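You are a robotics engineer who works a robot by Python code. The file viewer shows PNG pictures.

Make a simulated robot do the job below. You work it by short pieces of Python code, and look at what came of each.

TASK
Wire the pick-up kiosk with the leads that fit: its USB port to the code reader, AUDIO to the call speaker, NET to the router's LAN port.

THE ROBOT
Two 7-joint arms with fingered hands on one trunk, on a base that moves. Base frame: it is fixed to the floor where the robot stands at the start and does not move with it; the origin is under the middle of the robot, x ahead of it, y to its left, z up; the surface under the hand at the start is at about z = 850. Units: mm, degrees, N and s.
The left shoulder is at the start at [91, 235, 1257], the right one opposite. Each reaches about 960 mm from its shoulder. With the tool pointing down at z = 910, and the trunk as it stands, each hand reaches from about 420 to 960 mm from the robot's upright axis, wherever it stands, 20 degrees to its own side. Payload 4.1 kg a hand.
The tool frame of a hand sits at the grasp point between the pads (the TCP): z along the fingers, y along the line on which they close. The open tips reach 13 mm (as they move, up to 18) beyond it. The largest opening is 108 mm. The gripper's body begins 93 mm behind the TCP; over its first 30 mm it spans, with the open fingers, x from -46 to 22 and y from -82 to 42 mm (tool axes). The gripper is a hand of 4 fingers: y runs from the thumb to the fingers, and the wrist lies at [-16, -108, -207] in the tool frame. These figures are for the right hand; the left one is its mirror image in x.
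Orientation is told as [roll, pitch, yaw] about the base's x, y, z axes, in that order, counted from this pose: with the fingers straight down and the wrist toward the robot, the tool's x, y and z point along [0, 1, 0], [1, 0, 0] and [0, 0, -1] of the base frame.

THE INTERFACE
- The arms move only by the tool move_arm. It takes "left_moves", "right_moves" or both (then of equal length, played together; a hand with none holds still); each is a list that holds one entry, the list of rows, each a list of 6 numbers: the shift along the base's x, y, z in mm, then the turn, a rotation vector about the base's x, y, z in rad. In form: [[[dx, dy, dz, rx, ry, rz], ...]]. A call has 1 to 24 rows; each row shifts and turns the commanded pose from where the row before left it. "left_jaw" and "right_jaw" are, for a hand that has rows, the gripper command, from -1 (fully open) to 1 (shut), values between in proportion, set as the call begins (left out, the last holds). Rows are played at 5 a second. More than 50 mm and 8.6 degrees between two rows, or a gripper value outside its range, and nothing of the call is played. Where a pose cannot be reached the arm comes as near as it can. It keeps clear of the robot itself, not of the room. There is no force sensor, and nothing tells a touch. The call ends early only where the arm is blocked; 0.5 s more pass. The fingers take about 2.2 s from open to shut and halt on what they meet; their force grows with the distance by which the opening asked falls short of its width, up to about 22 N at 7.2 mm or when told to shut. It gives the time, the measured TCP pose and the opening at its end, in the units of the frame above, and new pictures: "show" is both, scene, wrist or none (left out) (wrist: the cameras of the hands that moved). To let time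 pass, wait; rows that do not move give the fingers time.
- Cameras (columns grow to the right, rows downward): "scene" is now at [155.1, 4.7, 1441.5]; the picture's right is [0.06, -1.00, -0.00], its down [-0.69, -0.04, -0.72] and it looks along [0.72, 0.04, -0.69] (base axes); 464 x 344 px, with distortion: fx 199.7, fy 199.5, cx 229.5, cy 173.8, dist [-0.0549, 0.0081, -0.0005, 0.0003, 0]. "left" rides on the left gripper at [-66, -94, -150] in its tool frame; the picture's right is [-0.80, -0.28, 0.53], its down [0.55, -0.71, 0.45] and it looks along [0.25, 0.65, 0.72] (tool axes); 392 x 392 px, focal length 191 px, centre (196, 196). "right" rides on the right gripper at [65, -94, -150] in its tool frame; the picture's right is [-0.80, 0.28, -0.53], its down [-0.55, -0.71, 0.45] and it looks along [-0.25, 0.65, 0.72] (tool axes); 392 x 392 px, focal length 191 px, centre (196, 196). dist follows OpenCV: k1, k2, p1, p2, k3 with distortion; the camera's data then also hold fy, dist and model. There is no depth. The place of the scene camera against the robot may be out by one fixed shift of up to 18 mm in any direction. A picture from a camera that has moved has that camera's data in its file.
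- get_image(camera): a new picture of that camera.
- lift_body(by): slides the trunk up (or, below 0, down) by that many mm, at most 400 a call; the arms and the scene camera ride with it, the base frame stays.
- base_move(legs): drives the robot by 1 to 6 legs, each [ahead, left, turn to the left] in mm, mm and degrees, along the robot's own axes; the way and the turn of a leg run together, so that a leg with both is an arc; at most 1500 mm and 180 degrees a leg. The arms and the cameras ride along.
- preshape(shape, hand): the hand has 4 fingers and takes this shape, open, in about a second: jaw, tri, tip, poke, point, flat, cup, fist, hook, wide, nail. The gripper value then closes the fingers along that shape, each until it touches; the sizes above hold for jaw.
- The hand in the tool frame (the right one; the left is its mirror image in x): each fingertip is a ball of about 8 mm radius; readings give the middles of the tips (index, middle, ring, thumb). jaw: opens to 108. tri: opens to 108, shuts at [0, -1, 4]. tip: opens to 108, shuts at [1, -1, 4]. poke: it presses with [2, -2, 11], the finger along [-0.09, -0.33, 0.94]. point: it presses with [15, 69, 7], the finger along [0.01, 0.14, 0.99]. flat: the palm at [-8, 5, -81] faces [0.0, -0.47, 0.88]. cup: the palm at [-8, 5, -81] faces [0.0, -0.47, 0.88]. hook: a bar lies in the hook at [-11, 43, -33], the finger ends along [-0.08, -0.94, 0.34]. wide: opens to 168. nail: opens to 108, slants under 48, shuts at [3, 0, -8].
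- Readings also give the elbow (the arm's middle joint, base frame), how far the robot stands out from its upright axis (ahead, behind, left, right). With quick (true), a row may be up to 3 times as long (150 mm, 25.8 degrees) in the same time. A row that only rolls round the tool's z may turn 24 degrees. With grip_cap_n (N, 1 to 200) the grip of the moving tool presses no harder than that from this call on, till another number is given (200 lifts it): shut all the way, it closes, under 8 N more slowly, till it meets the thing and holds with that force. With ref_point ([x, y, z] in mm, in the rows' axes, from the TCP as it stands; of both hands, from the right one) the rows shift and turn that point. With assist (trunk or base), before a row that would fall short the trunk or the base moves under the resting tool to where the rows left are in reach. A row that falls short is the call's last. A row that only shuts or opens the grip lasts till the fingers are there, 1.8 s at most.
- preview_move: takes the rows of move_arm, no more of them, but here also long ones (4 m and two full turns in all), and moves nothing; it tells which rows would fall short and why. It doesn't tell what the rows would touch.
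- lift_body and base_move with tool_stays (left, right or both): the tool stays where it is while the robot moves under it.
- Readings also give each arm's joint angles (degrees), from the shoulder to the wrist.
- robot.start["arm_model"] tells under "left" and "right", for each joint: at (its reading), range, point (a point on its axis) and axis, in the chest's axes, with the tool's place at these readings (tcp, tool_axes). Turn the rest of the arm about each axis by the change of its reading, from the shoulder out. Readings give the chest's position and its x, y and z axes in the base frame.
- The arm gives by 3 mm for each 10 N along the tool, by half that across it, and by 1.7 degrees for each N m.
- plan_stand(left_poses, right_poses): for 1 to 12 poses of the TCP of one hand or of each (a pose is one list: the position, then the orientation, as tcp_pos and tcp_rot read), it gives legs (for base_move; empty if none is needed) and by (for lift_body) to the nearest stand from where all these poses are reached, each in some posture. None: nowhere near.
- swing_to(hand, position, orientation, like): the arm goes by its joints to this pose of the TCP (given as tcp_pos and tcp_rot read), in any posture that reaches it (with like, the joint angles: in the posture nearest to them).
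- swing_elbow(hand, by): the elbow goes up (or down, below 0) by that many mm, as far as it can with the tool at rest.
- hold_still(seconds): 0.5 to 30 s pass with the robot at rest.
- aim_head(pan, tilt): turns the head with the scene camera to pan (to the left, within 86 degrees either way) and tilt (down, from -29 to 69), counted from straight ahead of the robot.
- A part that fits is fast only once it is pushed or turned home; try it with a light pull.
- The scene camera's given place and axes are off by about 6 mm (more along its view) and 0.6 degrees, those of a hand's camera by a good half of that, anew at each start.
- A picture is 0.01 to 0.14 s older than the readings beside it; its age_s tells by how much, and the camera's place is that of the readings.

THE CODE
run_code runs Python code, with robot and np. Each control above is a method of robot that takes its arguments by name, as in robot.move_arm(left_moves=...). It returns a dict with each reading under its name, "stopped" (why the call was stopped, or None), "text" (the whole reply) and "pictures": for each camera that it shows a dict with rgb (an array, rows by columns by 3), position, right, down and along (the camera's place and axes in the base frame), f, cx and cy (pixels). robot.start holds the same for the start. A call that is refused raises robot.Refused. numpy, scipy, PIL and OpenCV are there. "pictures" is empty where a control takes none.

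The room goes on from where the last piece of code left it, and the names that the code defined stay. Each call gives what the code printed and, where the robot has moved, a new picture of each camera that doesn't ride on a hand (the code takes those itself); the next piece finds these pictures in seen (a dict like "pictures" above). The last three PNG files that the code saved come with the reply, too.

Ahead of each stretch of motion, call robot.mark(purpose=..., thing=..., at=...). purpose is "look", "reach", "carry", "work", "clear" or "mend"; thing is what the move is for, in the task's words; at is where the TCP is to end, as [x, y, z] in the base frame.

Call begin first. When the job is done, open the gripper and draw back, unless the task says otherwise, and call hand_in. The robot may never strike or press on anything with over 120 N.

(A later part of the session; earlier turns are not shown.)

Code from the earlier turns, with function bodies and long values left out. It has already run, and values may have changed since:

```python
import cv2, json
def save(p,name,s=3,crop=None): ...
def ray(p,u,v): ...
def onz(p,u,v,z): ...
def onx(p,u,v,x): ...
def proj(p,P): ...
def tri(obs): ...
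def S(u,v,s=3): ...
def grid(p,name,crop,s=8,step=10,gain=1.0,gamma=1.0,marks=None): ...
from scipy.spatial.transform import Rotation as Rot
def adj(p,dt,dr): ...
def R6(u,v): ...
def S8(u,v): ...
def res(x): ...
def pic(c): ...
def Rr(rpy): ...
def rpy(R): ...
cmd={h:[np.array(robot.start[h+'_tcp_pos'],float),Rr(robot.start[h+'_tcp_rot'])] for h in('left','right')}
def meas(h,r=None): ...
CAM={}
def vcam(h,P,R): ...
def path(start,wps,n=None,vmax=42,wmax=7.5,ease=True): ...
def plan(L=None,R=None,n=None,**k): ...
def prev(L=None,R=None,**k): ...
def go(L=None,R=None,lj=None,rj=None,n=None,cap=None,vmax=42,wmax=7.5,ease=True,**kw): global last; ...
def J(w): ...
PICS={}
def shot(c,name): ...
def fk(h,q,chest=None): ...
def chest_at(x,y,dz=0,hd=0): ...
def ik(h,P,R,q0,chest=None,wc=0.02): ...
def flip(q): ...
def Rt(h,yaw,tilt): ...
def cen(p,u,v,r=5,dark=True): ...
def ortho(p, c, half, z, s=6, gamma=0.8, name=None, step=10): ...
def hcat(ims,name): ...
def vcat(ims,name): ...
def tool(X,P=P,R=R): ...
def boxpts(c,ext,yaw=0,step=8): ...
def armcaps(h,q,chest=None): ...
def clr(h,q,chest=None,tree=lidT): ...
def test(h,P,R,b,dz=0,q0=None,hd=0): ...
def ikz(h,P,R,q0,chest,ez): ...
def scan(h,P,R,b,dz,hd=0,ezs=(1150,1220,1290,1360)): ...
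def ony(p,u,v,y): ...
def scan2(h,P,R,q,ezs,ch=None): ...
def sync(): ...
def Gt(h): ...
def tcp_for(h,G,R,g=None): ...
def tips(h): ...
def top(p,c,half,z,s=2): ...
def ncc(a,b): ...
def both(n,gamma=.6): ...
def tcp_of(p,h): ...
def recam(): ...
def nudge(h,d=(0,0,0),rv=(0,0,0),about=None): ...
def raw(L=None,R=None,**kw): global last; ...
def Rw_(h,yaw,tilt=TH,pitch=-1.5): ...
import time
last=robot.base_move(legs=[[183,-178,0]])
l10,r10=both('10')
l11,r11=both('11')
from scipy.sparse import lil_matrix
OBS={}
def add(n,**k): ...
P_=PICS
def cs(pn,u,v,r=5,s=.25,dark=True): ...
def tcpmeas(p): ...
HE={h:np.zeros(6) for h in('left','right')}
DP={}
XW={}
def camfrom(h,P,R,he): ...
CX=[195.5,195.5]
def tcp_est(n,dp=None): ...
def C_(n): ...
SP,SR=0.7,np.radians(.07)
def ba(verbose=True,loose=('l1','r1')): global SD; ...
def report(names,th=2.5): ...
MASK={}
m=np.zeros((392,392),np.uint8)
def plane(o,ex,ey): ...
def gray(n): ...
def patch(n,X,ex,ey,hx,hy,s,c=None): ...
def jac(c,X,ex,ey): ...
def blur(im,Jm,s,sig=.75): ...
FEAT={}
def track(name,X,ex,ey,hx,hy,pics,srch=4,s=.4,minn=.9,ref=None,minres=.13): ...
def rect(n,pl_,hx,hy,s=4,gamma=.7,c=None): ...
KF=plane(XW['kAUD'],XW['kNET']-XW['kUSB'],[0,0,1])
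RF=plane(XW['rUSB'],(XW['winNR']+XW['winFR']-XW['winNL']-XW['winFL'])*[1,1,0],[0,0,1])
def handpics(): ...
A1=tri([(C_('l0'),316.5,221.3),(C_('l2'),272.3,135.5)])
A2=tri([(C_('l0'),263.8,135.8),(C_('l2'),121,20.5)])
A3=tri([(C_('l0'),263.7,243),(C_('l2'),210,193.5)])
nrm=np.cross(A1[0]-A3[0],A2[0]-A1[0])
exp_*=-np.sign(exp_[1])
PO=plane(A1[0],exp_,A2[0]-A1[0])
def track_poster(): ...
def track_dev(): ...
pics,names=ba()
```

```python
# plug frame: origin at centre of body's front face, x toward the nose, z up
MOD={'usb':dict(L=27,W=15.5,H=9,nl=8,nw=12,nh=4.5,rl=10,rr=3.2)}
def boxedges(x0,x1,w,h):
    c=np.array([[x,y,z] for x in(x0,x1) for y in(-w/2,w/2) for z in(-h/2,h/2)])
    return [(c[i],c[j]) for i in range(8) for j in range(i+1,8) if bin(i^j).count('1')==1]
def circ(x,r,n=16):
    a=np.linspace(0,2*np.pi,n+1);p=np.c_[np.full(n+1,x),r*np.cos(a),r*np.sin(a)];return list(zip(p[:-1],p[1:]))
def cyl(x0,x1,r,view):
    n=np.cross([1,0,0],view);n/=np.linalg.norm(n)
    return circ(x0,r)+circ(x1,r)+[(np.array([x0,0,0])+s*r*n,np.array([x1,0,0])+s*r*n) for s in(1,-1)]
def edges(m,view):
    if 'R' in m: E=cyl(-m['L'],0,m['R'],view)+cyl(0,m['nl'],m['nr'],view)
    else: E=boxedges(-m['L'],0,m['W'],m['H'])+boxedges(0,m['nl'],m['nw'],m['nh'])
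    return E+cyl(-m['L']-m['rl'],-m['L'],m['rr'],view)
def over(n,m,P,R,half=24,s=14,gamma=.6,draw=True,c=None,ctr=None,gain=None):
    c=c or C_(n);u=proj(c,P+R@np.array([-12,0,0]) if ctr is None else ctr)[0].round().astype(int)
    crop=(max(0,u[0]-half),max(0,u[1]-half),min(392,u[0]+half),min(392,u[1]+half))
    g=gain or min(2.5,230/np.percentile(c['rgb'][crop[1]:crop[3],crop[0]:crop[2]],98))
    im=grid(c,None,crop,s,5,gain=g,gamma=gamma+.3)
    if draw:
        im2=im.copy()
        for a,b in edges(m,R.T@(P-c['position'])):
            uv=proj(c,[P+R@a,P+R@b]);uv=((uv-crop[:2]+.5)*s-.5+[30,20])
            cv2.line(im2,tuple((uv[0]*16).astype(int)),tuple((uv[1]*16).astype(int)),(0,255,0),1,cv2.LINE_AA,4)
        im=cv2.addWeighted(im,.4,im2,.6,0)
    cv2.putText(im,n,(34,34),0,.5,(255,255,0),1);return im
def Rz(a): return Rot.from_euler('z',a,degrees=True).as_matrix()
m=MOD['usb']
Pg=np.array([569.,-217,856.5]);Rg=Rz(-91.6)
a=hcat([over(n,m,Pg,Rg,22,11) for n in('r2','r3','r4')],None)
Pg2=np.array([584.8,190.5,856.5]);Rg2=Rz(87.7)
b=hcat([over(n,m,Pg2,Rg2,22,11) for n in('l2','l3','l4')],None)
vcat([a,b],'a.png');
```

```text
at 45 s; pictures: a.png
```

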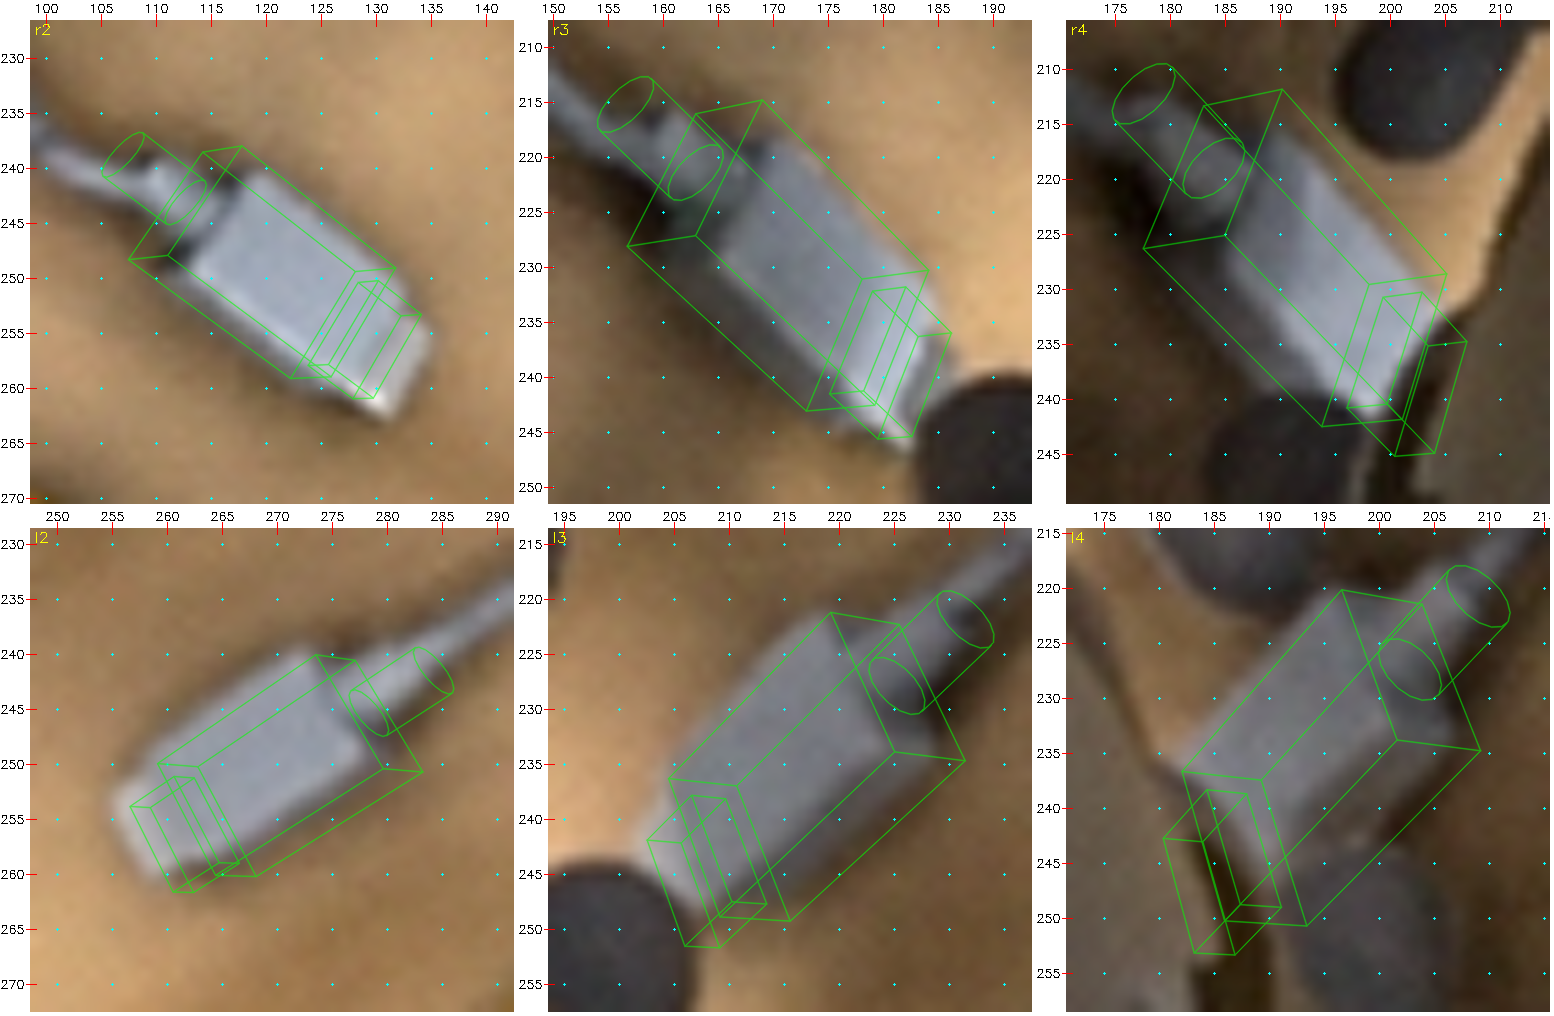

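```python
from scipy import ndimage as ni
def sdbox(p,c,h,r):
    q=np.abs(p-c)-(np.array(h)-r);return np.linalg.norm(np.maximum(q,0),axis=-1)+np.minimum(q.max(-1),0)-r
def sdcyl(p,x0,x1,R,r=.3):
    d=np.stack([np.hypot(p[...,1],p[...,2])-(R-r),np.abs(p[...,0]-(x0+x1)/2)-((x1-x0)/2-r)],-1);return np.linalg.norm(np.maximum(d,0),axis=-1)+np.minimum(d.max(-1),0)-r
def sdf(p,m):
    if 'R' in m: a=sdcyl(p,-m['L'],0,m['R'],m.get('bv',.8));b=sdcyl(p,-2,m['nl'],m['nr'],.6)
    else: a=sdbox(p,[-m['L']/2,0,0],[m['L']/2,m['W']/2,m['H']/2],m.get('bv',1.));b=sdbox(p,[m['nl']/2-1,0,0],[m['nl']/2+1,m['nw']/2,m['nh']/2],.3)
    return np.stack([a,b,sdcyl(p,-m['L']-m['rl'],-m['L']+2,m['rr'])],-1)
SS=3
def render(c,crop,m,P,R,clip=None):
    x0,y0,x1,y1=crop;u=x0+(np.arange((x1-x0)*SS)+.5)/SS-.5;v=y0+(np.arange((y1-y0)*SS)+.5)/SS-.5;U,V=np.meshgrid(u,v)
    d=c['along']+((U-c['cx'])/c['f'])[...,None]*c['right']+((V-c['cy'])/c['f'])[...,None]*c['down'];d/=np.linalg.norm(d,axis=-1,keepdims=True)
    d=(d@R).reshape(-1,3);o=R.T@(c['position']-P);N=len(d)
    lo=np.array([-m['L']-m['rl']-2,-11,-10]);hi=np.array([m['nl']+2,11,10]);t1=(lo-o)/d;t2=(hi-o)/d
    tn=np.minimum(t1,t2).max(1);tf=np.maximum(t1,t2).min(1);idx=np.where(tn<tf)[0]
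    t=tn[idx].copy();dd=d[idx];best=np.full(len(idx),9.);tb=t.copy();act=np.arange(len(idx));px=np.linalg.norm(o)/c['f']/SS
    for i in range(60):
        s=sdf(o+dd[act]*t[act,None],m).min(-1);up=s<best[act];best[act[up]]=s[up];tb[act[up]]=t[act[up]]
        t[act]+=np.maximum(s,.12);act=act[(s>.004)&(t[act]<tf[idx][act])]
        if not len(act):break
    p=o+dd*tb[:,None];s3=sdf(p,m);part=s3.argmin(-1);al=np.clip(1-best/px,0,1)
    n=np.stack([(sdf(p+e,m)-sdf(p-e,m))[np.arange(len(p)),part] for e in np.eye(3)*.25],-1);n/=np.linalg.norm(n,axis=-1,keepdims=True)+1e-9
    if clip is not None: al=al*np.clip(clip-p[:,0]+.5,0,1)
    B=[]
    for k in range(3):
        w=al*(part==k)
        fs=[1,n[:,0],n[:,1],n[:,2],n[:,2]**2,n[:,0]**2,(p[:,0]+13)/13,(p[:,0]+13)/13*n[:,2]] if k==0 else [1,n[:,1],n[:,2]]
        B+=[w*f for f in fs]
    out=np.zeros((N,len(B)+1),np.float32);out[idx,0]=al;out[idx,1:]=np.stack(B,-1)
    out=out.reshape(U.shape+(-1,));out=cv2.GaussianBlur(out,(0,0),.6*SS)
    return out.reshape(y1-y0,SS,x1-x0,SS,-1).mean((1,3))
def polymask(polys):
    m=np.zeros((392*4,392*4),np.uint8)
    for pl_ in polys: cv2.fillPoly(m,[np.round((np.array(pl_)+.5)*4).astype(np.int32)],1)
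    return m.reshape(392,4,392,4).mean((1,3))>.3
class View:
    def __init__(s,n,polys=(),frame=None,w=1.,cam=None,rgb=None,clip=None):
        s.n=n;s.c=cam or C_(n);s.mask=polymask(polys);s.frame=frame or (np.zeros(3),np.eye(3));s.w=w;s.rgb=(s.c['rgb'] if rgb is None else rgb).astype(np.float32);s.clip=clip
    def pose(s,P,R): return s.frame[0]+s.frame[1]@P,s.frame[1]@R
    def prep(s,m,P,R):
        P,R=s.pose(P,R);cs_=np.array([[x,y,z] for x in(-m['L']-m['rl'],m['nl']) for y in(-8,8) for z in(-6,6)]);uv=proj(s.c,P+cs_@R.T)
        s.crop=tuple(np.clip(np.r_[np.floor(uv.min(0))-5,np.ceil(uv.max(0))+6],0,392).astype(int));x0,y0,x1,y1=s.crop
        s.I=s.rgb[y0:y1,x0:x1];a=render(s.c,s.crop,m,P,R,s.clip)[...,0];mk=s.mask[y0:y1,x0:x1]
        out=(a<.03)&~mk;w=out.astype(np.float32)
        s.bg=(cv2.GaussianBlur(s.I*w[...,None],(0,0),1.)+1e-3*cv2.GaussianBlur(s.I*w[...,None],(0,0),4))/(cv2.GaussianBlur(w,(0,0),1.)+1e-3*cv2.GaussianBlur(w,(0,0),4)+1e-12)[...,None]
        s.sel=ni.binary_dilation(a>.03,iterations=1)&~mk;s.rw=np.ones(s.sel.sum())
    def res(s,m,P,R,full=False):
        B=render(s.c,s.crop,m,*s.pose(P,R),s.clip);y=(s.I-(1-B[...,:1])*s.bg);A=B[...,1:][s.sel]*s.rw[:,None];yy=y[s.sel]*s.rw[:,None]
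        co=np.linalg.solve(A.T@A+.02*np.eye(A.shape[1]),A.T@yy)
        if full:return B[...,1:]@co+(1-B[...,:1])*s.bg
        return (yy-A@co).ravel()/5*s.w
def fit(views,m,P,R,free=(),prior=None,iters=8,verbose=True,dof=range(6)):
    m=dict(m);P=np.array(P,float);dof=list(dof)
    def ap(x):
        z=np.zeros(6);z[dof]=x[:len(dof)];mm=dict(m)
        for k,v in zip(free,x[len(dof):]):mm[k]+=v
        R2=R@Rot.from_rotvec(z[3:]/15).as_matrix();c0=np.array([-12,0,0]);return mm,P+R@(c0+z[:3])-R2@c0,R2
    def f(x):
        a=ap(x);return np.concatenate([v.res(*a) for v in views]+([np.atleast_1d(prior(*a))] if prior else []))
    n=len(dof)+len(free)
    for it in range(iters):
        for v in views:
            v.prep(m,P,R);e=np.linalg.norm(v.res(m,P,R).reshape(-1,3)/v.w,axis=1);v.rw=1/np.sqrt(1+(e/(2*np.median(e)+.5))**2)
        r=f(np.zeros(n));Jm=np.stack([(f(e)-f(-e))/.4 for e in np.eye(n)*.2],1);Hh=Jm.T@Jm
        dx=-np.linalg.solve(Hh+.5*np.eye(n),Jm.T@r);dx*=min(1.5,1.2/np.abs(dx).max());m,P,R=ap(dx)
        if np.abs(dx).max()<.04:break
    sd=np.sqrt(np.diag(np.linalg.inv(Hh+1e-3*np.eye(n))))
    if verbose:print('it',it,'P',P.round(2).tolist(),'rpy',Rot.from_matrix(R).as_euler('xyz',degrees=True).round(1).tolist(),{k:round(m[k],2) for k in free},'sd',sd.round(2).tolist())
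    return m,P,R
def showfit(views,m,P,R,name='a.png',half=22,s=11):
    a=[];b=[]
    for v in views:
        v.prep(m,P,R);c=dict(v.c);c['rgb']=v.rgb.astype(np.uint8);a.append(over(v.n,m,*v.pose(P,R),half,s,c=c))
        im=v.rgb.copy();x0,y0,x1,y1=v.crop;sy=v.res(m,P,R,True);im[y0:y1,x0:x1][v.sel]=sy[v.sel];im[v.mask]*=[1,.7,.7]
        c=dict(c);c['rgb']=np.clip(im,0,255).astype(np.uint8);b.append(over(v.n,m,*v.pose(P,R),half,s,draw=False,c=c))
    vcat([hcat(a,None),hcat(b,None)],name)
t0=time.time()
m0=dict(L=26,W=14.5,H=8,nl=9,nw=12,nh=4.5,rl=10,rr=3.2,bv=1.)
vs=[View('r2',[[(95,232),(108,236),(107,246),(95,245)]]),View('r3',[[(183,241),(190,238),(200,240),(200,260),(182,260)],[(140,200),(160,212),(154,222),(140,215)]]),View('r0')]
mR,Pg,Rg=fit(vs,m0,[568.3,-219.3,857],Rz(-91.6),free=('L','W','H','nl','nw','rl','rr'),dof=(0,1,2,5),iters=12);print(time.time()-t0)
showfit(vs,mR,Pg,Rg,'a.png')
vs=[View('l2',[[(283,236),(300,222),(300,240),(287,243)]]),View('l3',[[(190,243),(202,243),(208,250),(208,262),(190,262)],[(228,218),(245,200),(250,215),(234,224)]]),View('l0')]
mL,Pg2,Rg2=fit(vs,m0,[585.5,191.5,857],Rz(87.7),free=('L','W','H','nl','nw','rl','rr'),dof=(0,1,2,5),iters=12)
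showfit(vs,mL,Pg2,Rg2,'b.png')
```

```text
it 11 P [568.42, -220.42, 856.57] rpy [0.0, 0.0, -92.0] {'L': np.float64(27.45), 'W': np.float64(16.35), 'H': np.float64(8.98), 'nl': np.float64(7.43), 'nw': np.float64(9.23), 'rl': np.float64(10.89), 'rr': np.float64(3.48)} sd [0.12, 0.05, 0.1, 0.04, 0.12, 0.08, 0.13, 0.15, 0.14, 0.14, 0.06]
35.88358283042908
it 11 P [587.33, 192.71, 856.39] rpy [0.0, 0.0, 86.6] {'L': np.float64(28.26), 'W': np.float64(16.27), 'H': np.float64(9.14), 'nl': np.float64(8.5), 'nw': np.float64(12.44), 'rl': np.float64(11.92), 'rr': np.float64(3.62)} sd [0.12, 0.05, 0.13, 0.04, 0.15, 0.09, 0.17, 0.19, 0.18, 0.17, 0.06]
at 45 s; pictures: a.png, b.png
```

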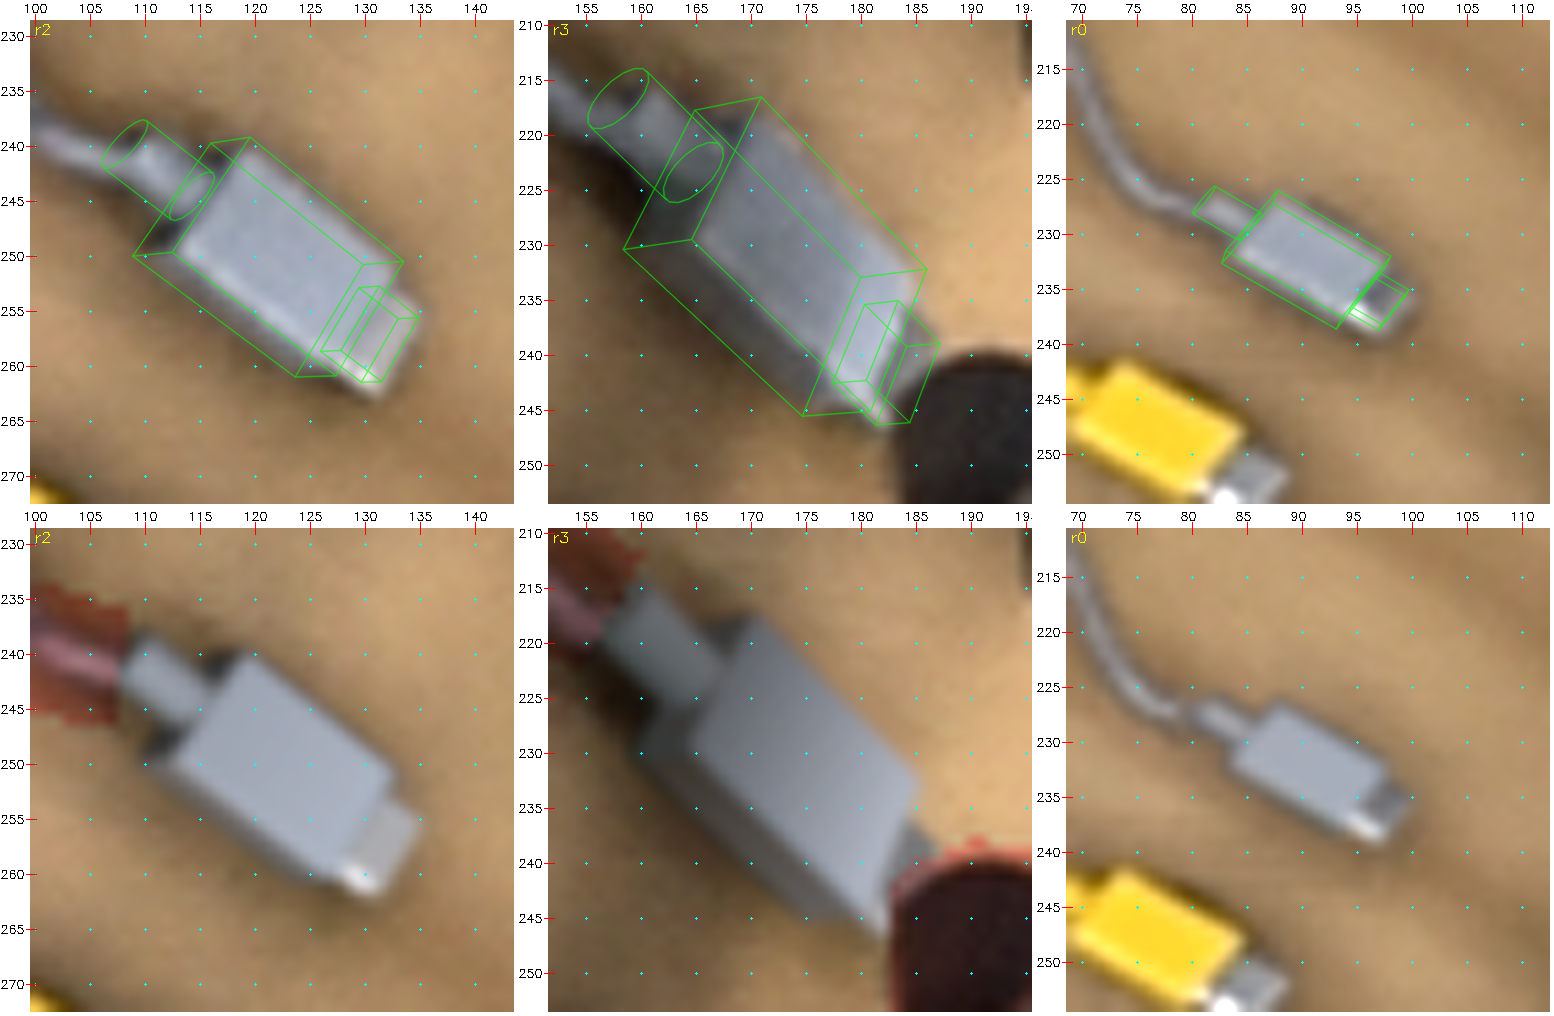

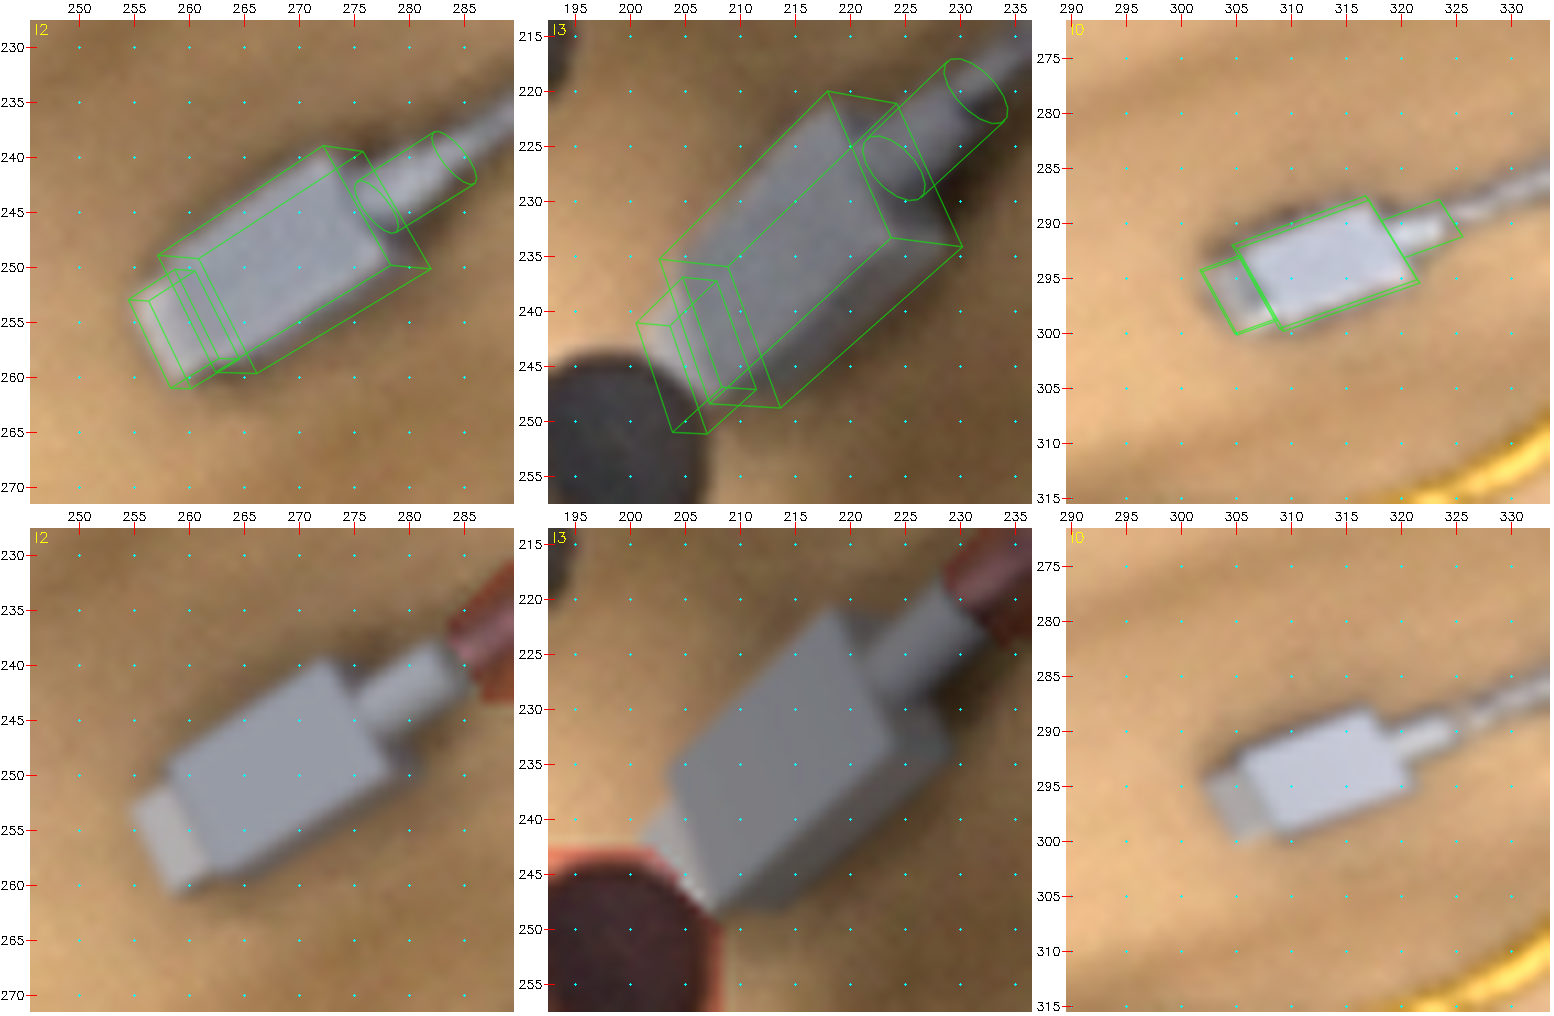

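```python
MOD['usb']=dict(L=27,W=15.4,H=8.4,nl=9,nw=12,nh=4.5,rl=10,rr=3.2,bv=1.)
m=MOD['usb']
P7,R7=tcp_est('l7')
PiL=R7.T@(np.array([586.2,192.2,856.5])-P7);RiL=R7.T@Rz(87.3);print(PiL,Rot.from_matrix(RiL).as_euler('xyz',degrees=True))
def inw(n,Pi,Ri):
    P,R=tcp_est(n);return P+R@Pi,R@Ri
a=hcat([over('l'+k,m,*inw('l'+k,PiL,RiL),22,11) for k in('9','10','11')],None)
b=hcat([over('r'+k,m,*inw('l'+k,PiL,RiL),22,11) for k in('9','10','11')],None)
vcat([a,b],'a.png');
```

```text
[14.8  1.2  1.3] [-178.4  -21.8    0. ]
at 45 s; pictures: a.png
```

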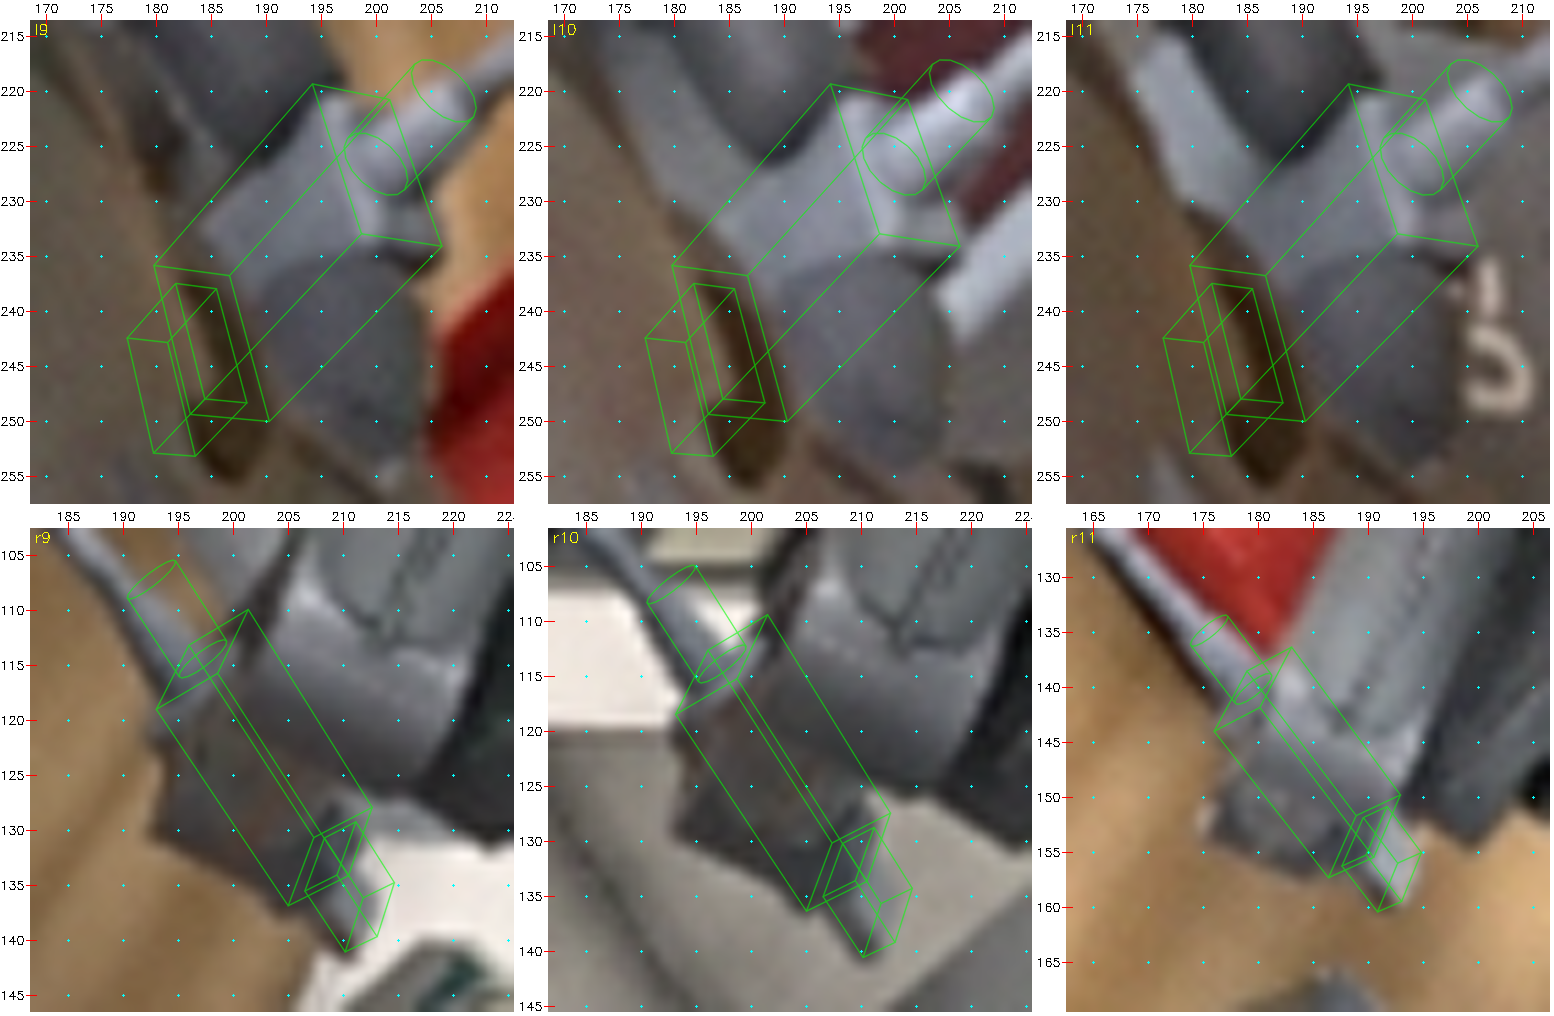

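```python
thL=[(160,215),(177,227.5),(184,232.5),(188.5,238),(191,235.5),(196,234),(201,234.5),(205,238),(207,250),(207,275),(160,275)]
cdL=[(205,216),(225,200),(230,212),(211,224)]
idx9=[(201,113),(197,118.5),(193.5,121.5),(190.5,131.5),(202,137.5),(205.5,133),(208.5,128),(230,128),(230,95),(204,95)]
cd9=[(189.5,110),(194.5,106),(185,95),(180,100)]
idx11=[(182,135),(180.5,143),(177,146),(173,153),(185,158.5),(189.5,155),(190.5,150.5),(196,151),(200,157),(210,157),(210,120),(188,120)]
cd11=[(173,137),(178,132.5),(168,122),(163,127)]
def fr(n): return tcp_est(n)
vs=[View('l'+k,[thL,cdL],fr('l'+k),w=.6) for k in('9','10','11')]+[View('r9',[idx9,cd9],fr('l9'),w=.4),View('r10',[idx9,cd9],fr('l10'),w=.7),View('r11',[idx11,cd11],fr('l11'),w=.7)]
_,PiL1,RiL1=fit(vs,m,PiL,RiL,iters=10)
def desc(n,Pi,Ri,m):
    P,R=inw(n,Pi,Ri);print(n,'front',P,'tip',P+R[:,0]*m['nl'],'rpy',Rot.from_matrix(R).as_euler('xyz',degrees=True))
desc('l11',PiL,RiL,m);desc('l11',PiL1,RiL1,m)
showfit([vs[i] for i in(0,4,5)],m,PiL1,RiL1,'a.png')
ft=np.array(last['left_fingertips'])[[0,3]];print('tips in plug frame',(ft-PiL1)@RiL1)
```

```text
it 9 P [14.83, 1.23, 2.98] rpy [-176.8, -20.5, 0.8] {} sd [0.05, 0.07, 0.05, 0.12, 0.04, 0.06]
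l11 front [ 748.2 -223.4  958.9] tip [ 757.2 -223.5  959. ] rpy [-0.1 -0.3 -0.5]
l11 front [ 748.9 -223.5  957.4] tip [ 757.9 -223.7  957.6] rpy [ 1.8 -1.7 -1.2]
tips in plug frame [[-20.4 -13.2   5.6]
 [-19.3  14.5   5.2]]
at 45 s; pictures: a.png
```

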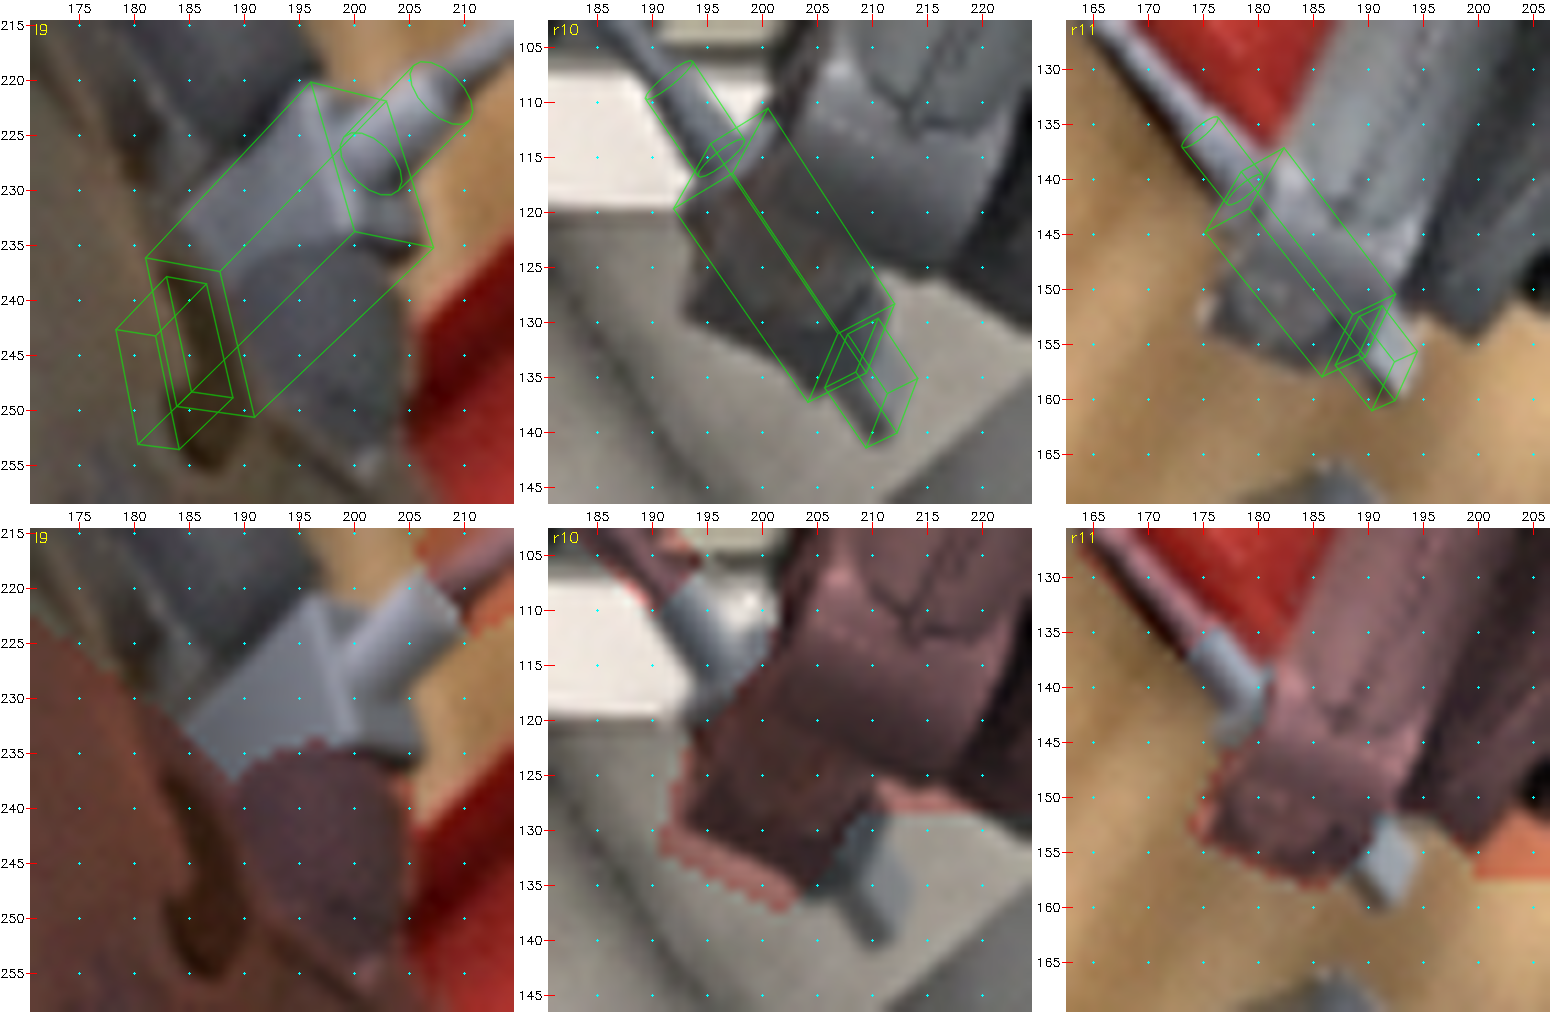

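```python
INH={'left':(PiL1,RiL1)}
def aim(h,shotname,tip,Rp,m):
    # commanded pose that puts the plug's tip at `tip` with axes Rp, going by the estimated true pose of that shot
    P,R=tcp_est(shotname);Pi,Ri=INH[h];Pc,Rc=PICS[shotname]['cmd']
    R2=Rp@Ri.T;P2=np.array(tip)-Rp[:,0]*m['nl']-R2@Pi
    return (Pc+(P2-P),(R2@R.T)@Rc)
_shot=shot
def shot(c,name):
    p=_shot(c,name)
    if c in cmd:p['cmd']=(cmd[c][0].copy(),cmd[c][1].copy())
    return p
for k,h in(('l11','left'),('r11','right')): PICS[k]['cmd']=(cmd[h][0].copy(),cmd[h][1].copy())
Rrd=Rz(-2.0);port=XW['rUSB'].copy();ax=Rrd[:,0]
Rp=Rrd@Rot.from_euler('xy',[.5,-.4],degrees=True).as_matrix()
w1=aim('left','l11',port-9*ax+[0,3,22],Rp,m);w2=aim('left','l11',port-4*ax,Rp,m);print(w2[0],rpy(w2[1]))
go(L=[w1,w2],vmax=22)
print(last['left_fingertips'])
l12=shot('left','l12');r12=shot('right','r12')
hcat([cv2.resize(l12['rgb'],None,fx=2,fy=2),cv2.resize(r12['rgb'],None,fx=2,fy=2)],'a.png');
hcat([over('l12',m,*inw('l12',*INH['left']),30,11),over('r12',m,*inw('l12',*INH['left']),22,15)],'b.png');desc('l12',*INH['left'],m)
```

```text
[ 741.5 -249.8  887.9] [ 20.7  -2.8 -91.3]
left n 5 pos [ 741.4 -251.6  887.8] rot [20.8, -2.6, -90.9] err [-0.1 -1.8 -0.1] [ 0.2 -0.1  0.4] w 12.6
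[[-3.3, 13.8, -7.2], [8.4, -2.5, -63.7], [26.5, -4.3, -70.7], [-0.9, -13.2, -9.4]]
l12 front [ 756.8 -253.8  889.9] tip [ 765.8 -254.1  890. ] rpy [ 0.9 -0.4 -1.7]
at 47 s; pictures: scene, a.png, b.png
```

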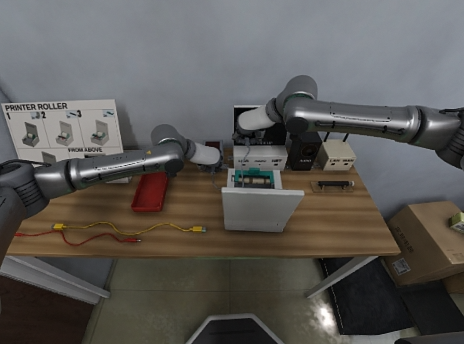

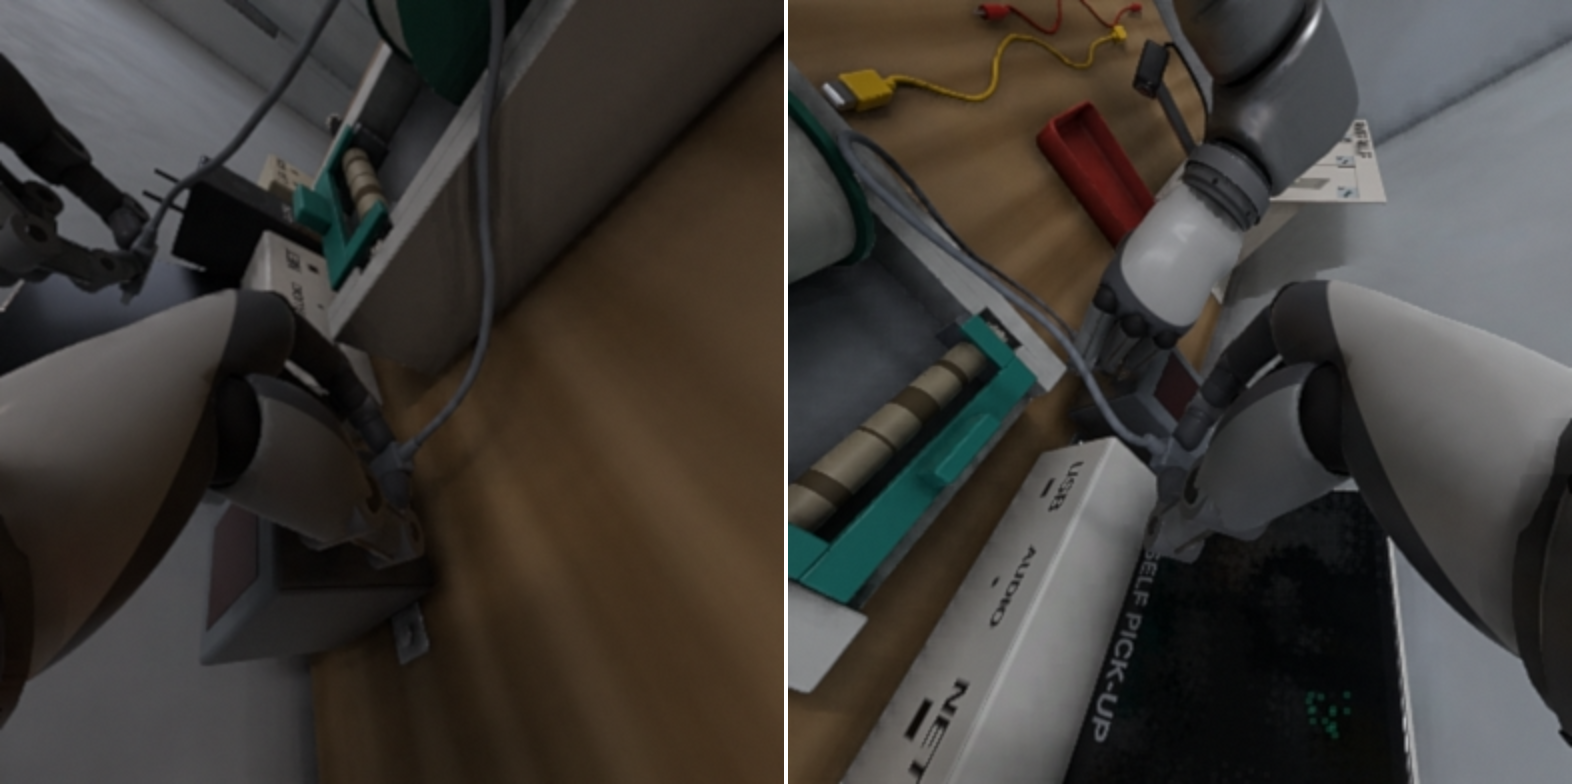

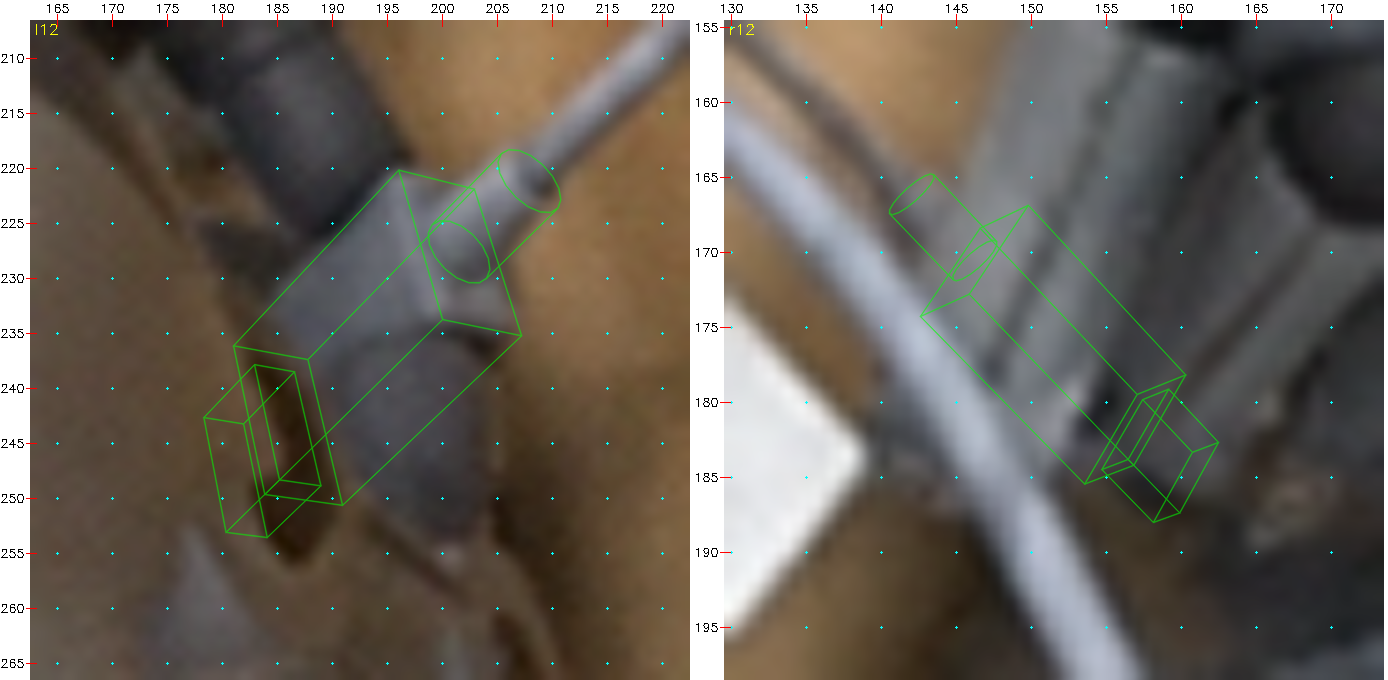

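```python
def marks(n,names): return proj(C_(n),[XW[k] for k in names])
nm=[k for k in XW if not k.startswith('po')]
hcat([grid(l12,None,(90,235,225,345),7,gamma=.55,marks=marks('l12',nm)),grid(l12,None,(115,60,205,185),7,gamma=.7,marks=marks('l12',nm))],'a.png')
hcat([grid(l11,None,(148,250,255,305),7,gamma=.55,marks=marks('l11',nm)),grid(l10,None,(195,215,265,260),9,gamma=.55,marks=marks('l10',nm))],'b.png');
```

```text
at 47 s; pictures: a.png, b.png
```

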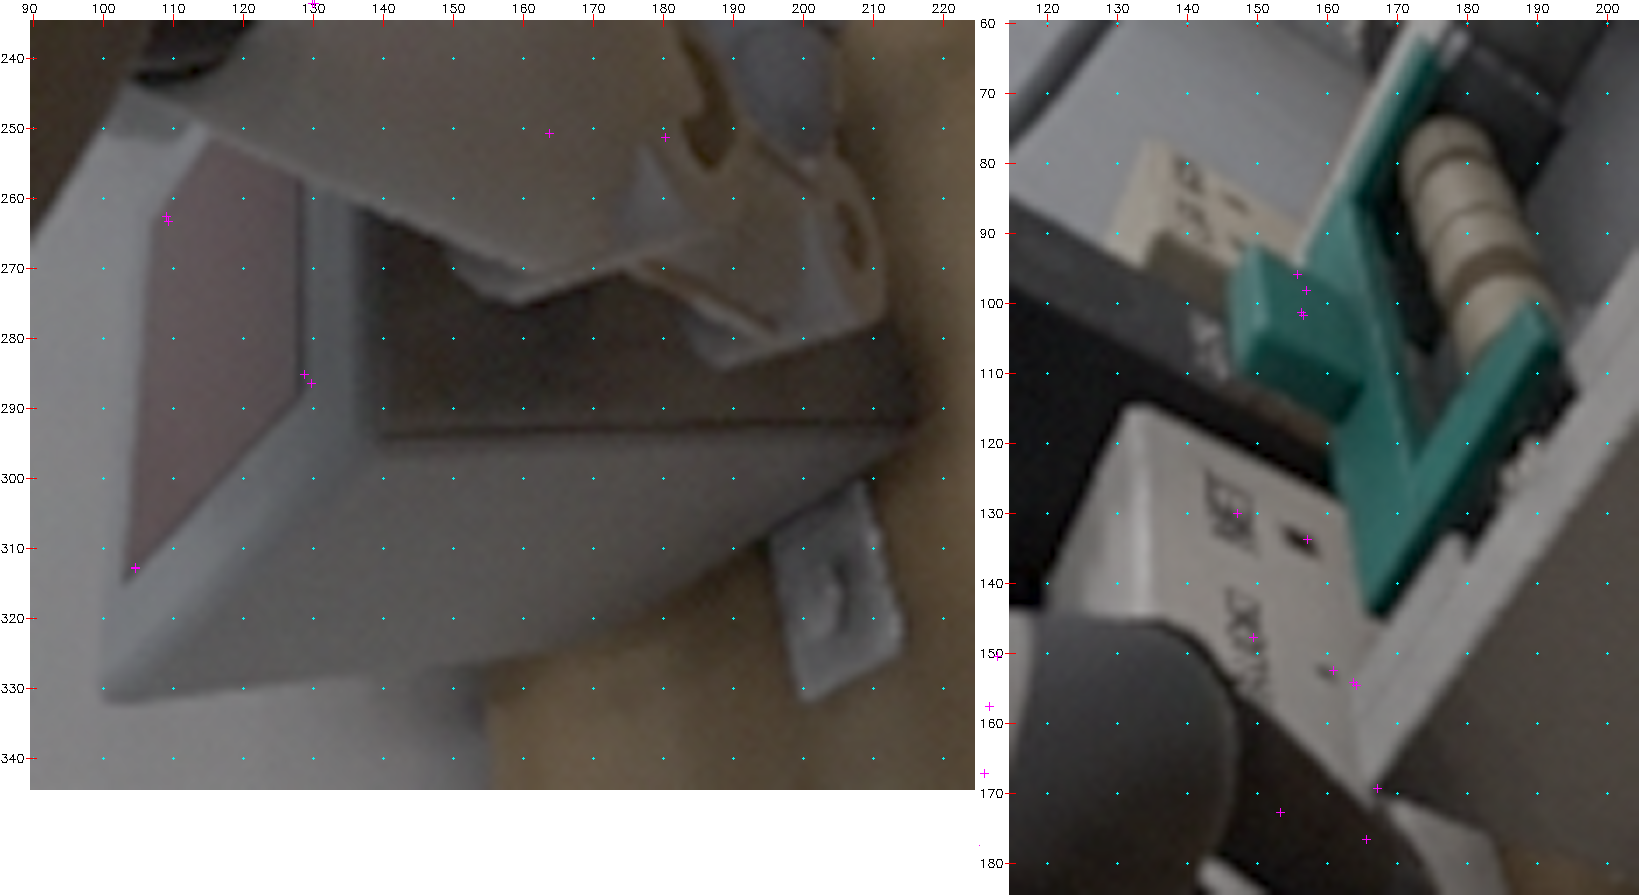

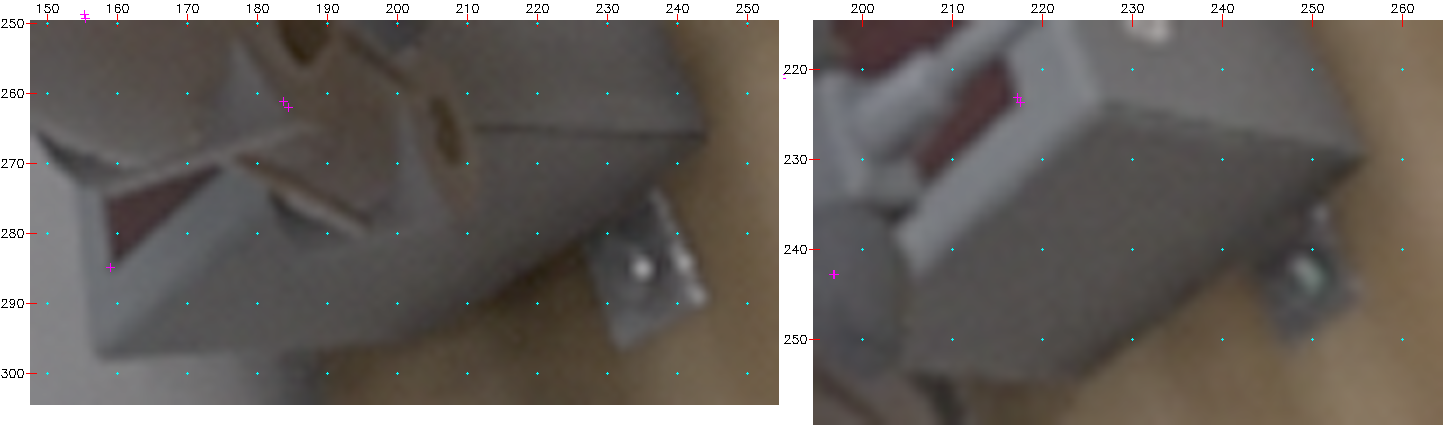

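```python
add('winFL',l12=(102.6,315.6));add('winNL',l12=(128.3,288.3,.7));add('winFR',l12=(107.3,263,1.))
add('kNET',l12=cs('l12',156,134,4,.35));add('kAUD',l12=cs('l12',159.8,153,2,.5));add('prFarLL',l12=(166.5,170,.7))
add('brLF',l12=(200,332.3),l11=(232,296.8),l10=(248,251,.7))
add('brLN',l12=(214.7,324.5),l11=(244.5,289.7),l10=(255.3,245.5,.8))
add('rdBotL',l12=(217,292,.7),l11=(244.3,266.2,.7),l10=(255.7,229.8,.7))
add('rdTopFL',l12=(99.7,332.2,.7),l11=(157,298,.7),r10=(180.5,245,.8))
ba(False);track_dev();pics,names=ba()
report([n for n in names if 'l12' in OBS[n]]+['rUSB'],2)
print(DP['l12'][:3],np.degrees(DP['l12'][3:]),DP['l11'][:3])
vs=[View('l12',[thL,cdL],fr('l12'))]
_,Pt_,Rt_=fit(vs,m,*INH['left'],iters=5,prior=lambda mm,P,R:np.r_[(P-INH['left'][0])*8,Rot.from_matrix(R@INH['left'][1].T).as_rotvec()*57*5])
def err(n,h,port,Rd,m,inh=None):
    P,R=inw(n,*(inh or INH[h]));e=Rd.T@(P+R[:,0]*m['nl']-port);print(n,'tip-port (axial,left,up)',e.round(2).tolist(),'rpy',Rot.from_matrix(Rd.T@R).as_euler('xyz',degrees=True));return e
err('l12','left',XW['rUSB'],Rrd,m);err('l12','left',XW['rUSB'],Rrd,m,(Pt_,Rt_));
```

```text
kLabU 7; kLabA 6; kLabN 4; 5; winNL 5; winNR 8; winFL 6; winFR 4; prFarLL 8; prFarLR 6; prFarRR 2; prFarRL 6; scr 3; scr 3; scr 5; scr 3; cost 120.3 dof 460
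left [-0.44, 1.91, 2.0] [-0.09, 0.08, 0.08] sd [0.77, 0.75, 1.4] [0.11, 0.09, 0.12]
right [-2.77, 0.78, 1.25] [0.28, 0.41, -0.06] sd [0.72, 0.73, 1.34] [0.09, 0.08, 0.11]
kAUD [ 760.6 -431.2  889.7] [0.7 0.6 1.3] 6 {}
kNET [ 757.9 -493.2  889.5] [0.8 0.7 1.3] 7 {}
winNL [ 786.5 -225.4  935.9] [0.7 0.7 1.4] 6 {}
winFL [ 852.9 -228.2  935.8] [1.  0.7 1.3] 5 {}
winFR [ 851.1 -283.   935.2] [1.1 0.8 1.5] 5 {}
prFarLL [ 716.8 -309.4  923.1] [0.6 0.6 1.3] 7 {}
kLabN [ 758.  -489.3  909.8] [0.8 0.7 1.3] 4 {}
winFLp [ 853.5 -228.2  935.6] [0.6 0.7 1.3] 6 {}
brLF [ 809.6 -191.1  854.6] [2.5 0.9 2.6] 3 {}
brLN [ 788.6 -191.   851.7] [2.6 1.  3. ] 3 {}
rdBotL [ 771.8 -214.1  852.5] [2.9 1.6 3.7] 3 {}
rdTopFL [ 869.7 -218.3  932.7] [1.8 0.9 1.5] 3 {}
rUSB [ 768.2 -251.6  890.2] [0.5 0.5 1.3] 8 {}
[-0.4 -1.2 -0.9] [ 0.  0. -0.] [0.2 0.4 0.1]
it 2 P [14.61, 1.43, 2.99] rpy [-176.7, -20.3, 0.7] {} sd [0.1, 0.09, 0.09, 0.05, 0.04, 0.04]
l12 tip-port (axial,left,up) [-2.62, -3.71, -1.19] rpy [ 0.9 -0.4  0.3]
l12 tip-port (axial,left,up) [-2.83, -3.89, -1.23] rpy [ 1.  -0.6  0.5]
at 47 s; pictures: none, as the robot has not moved
```

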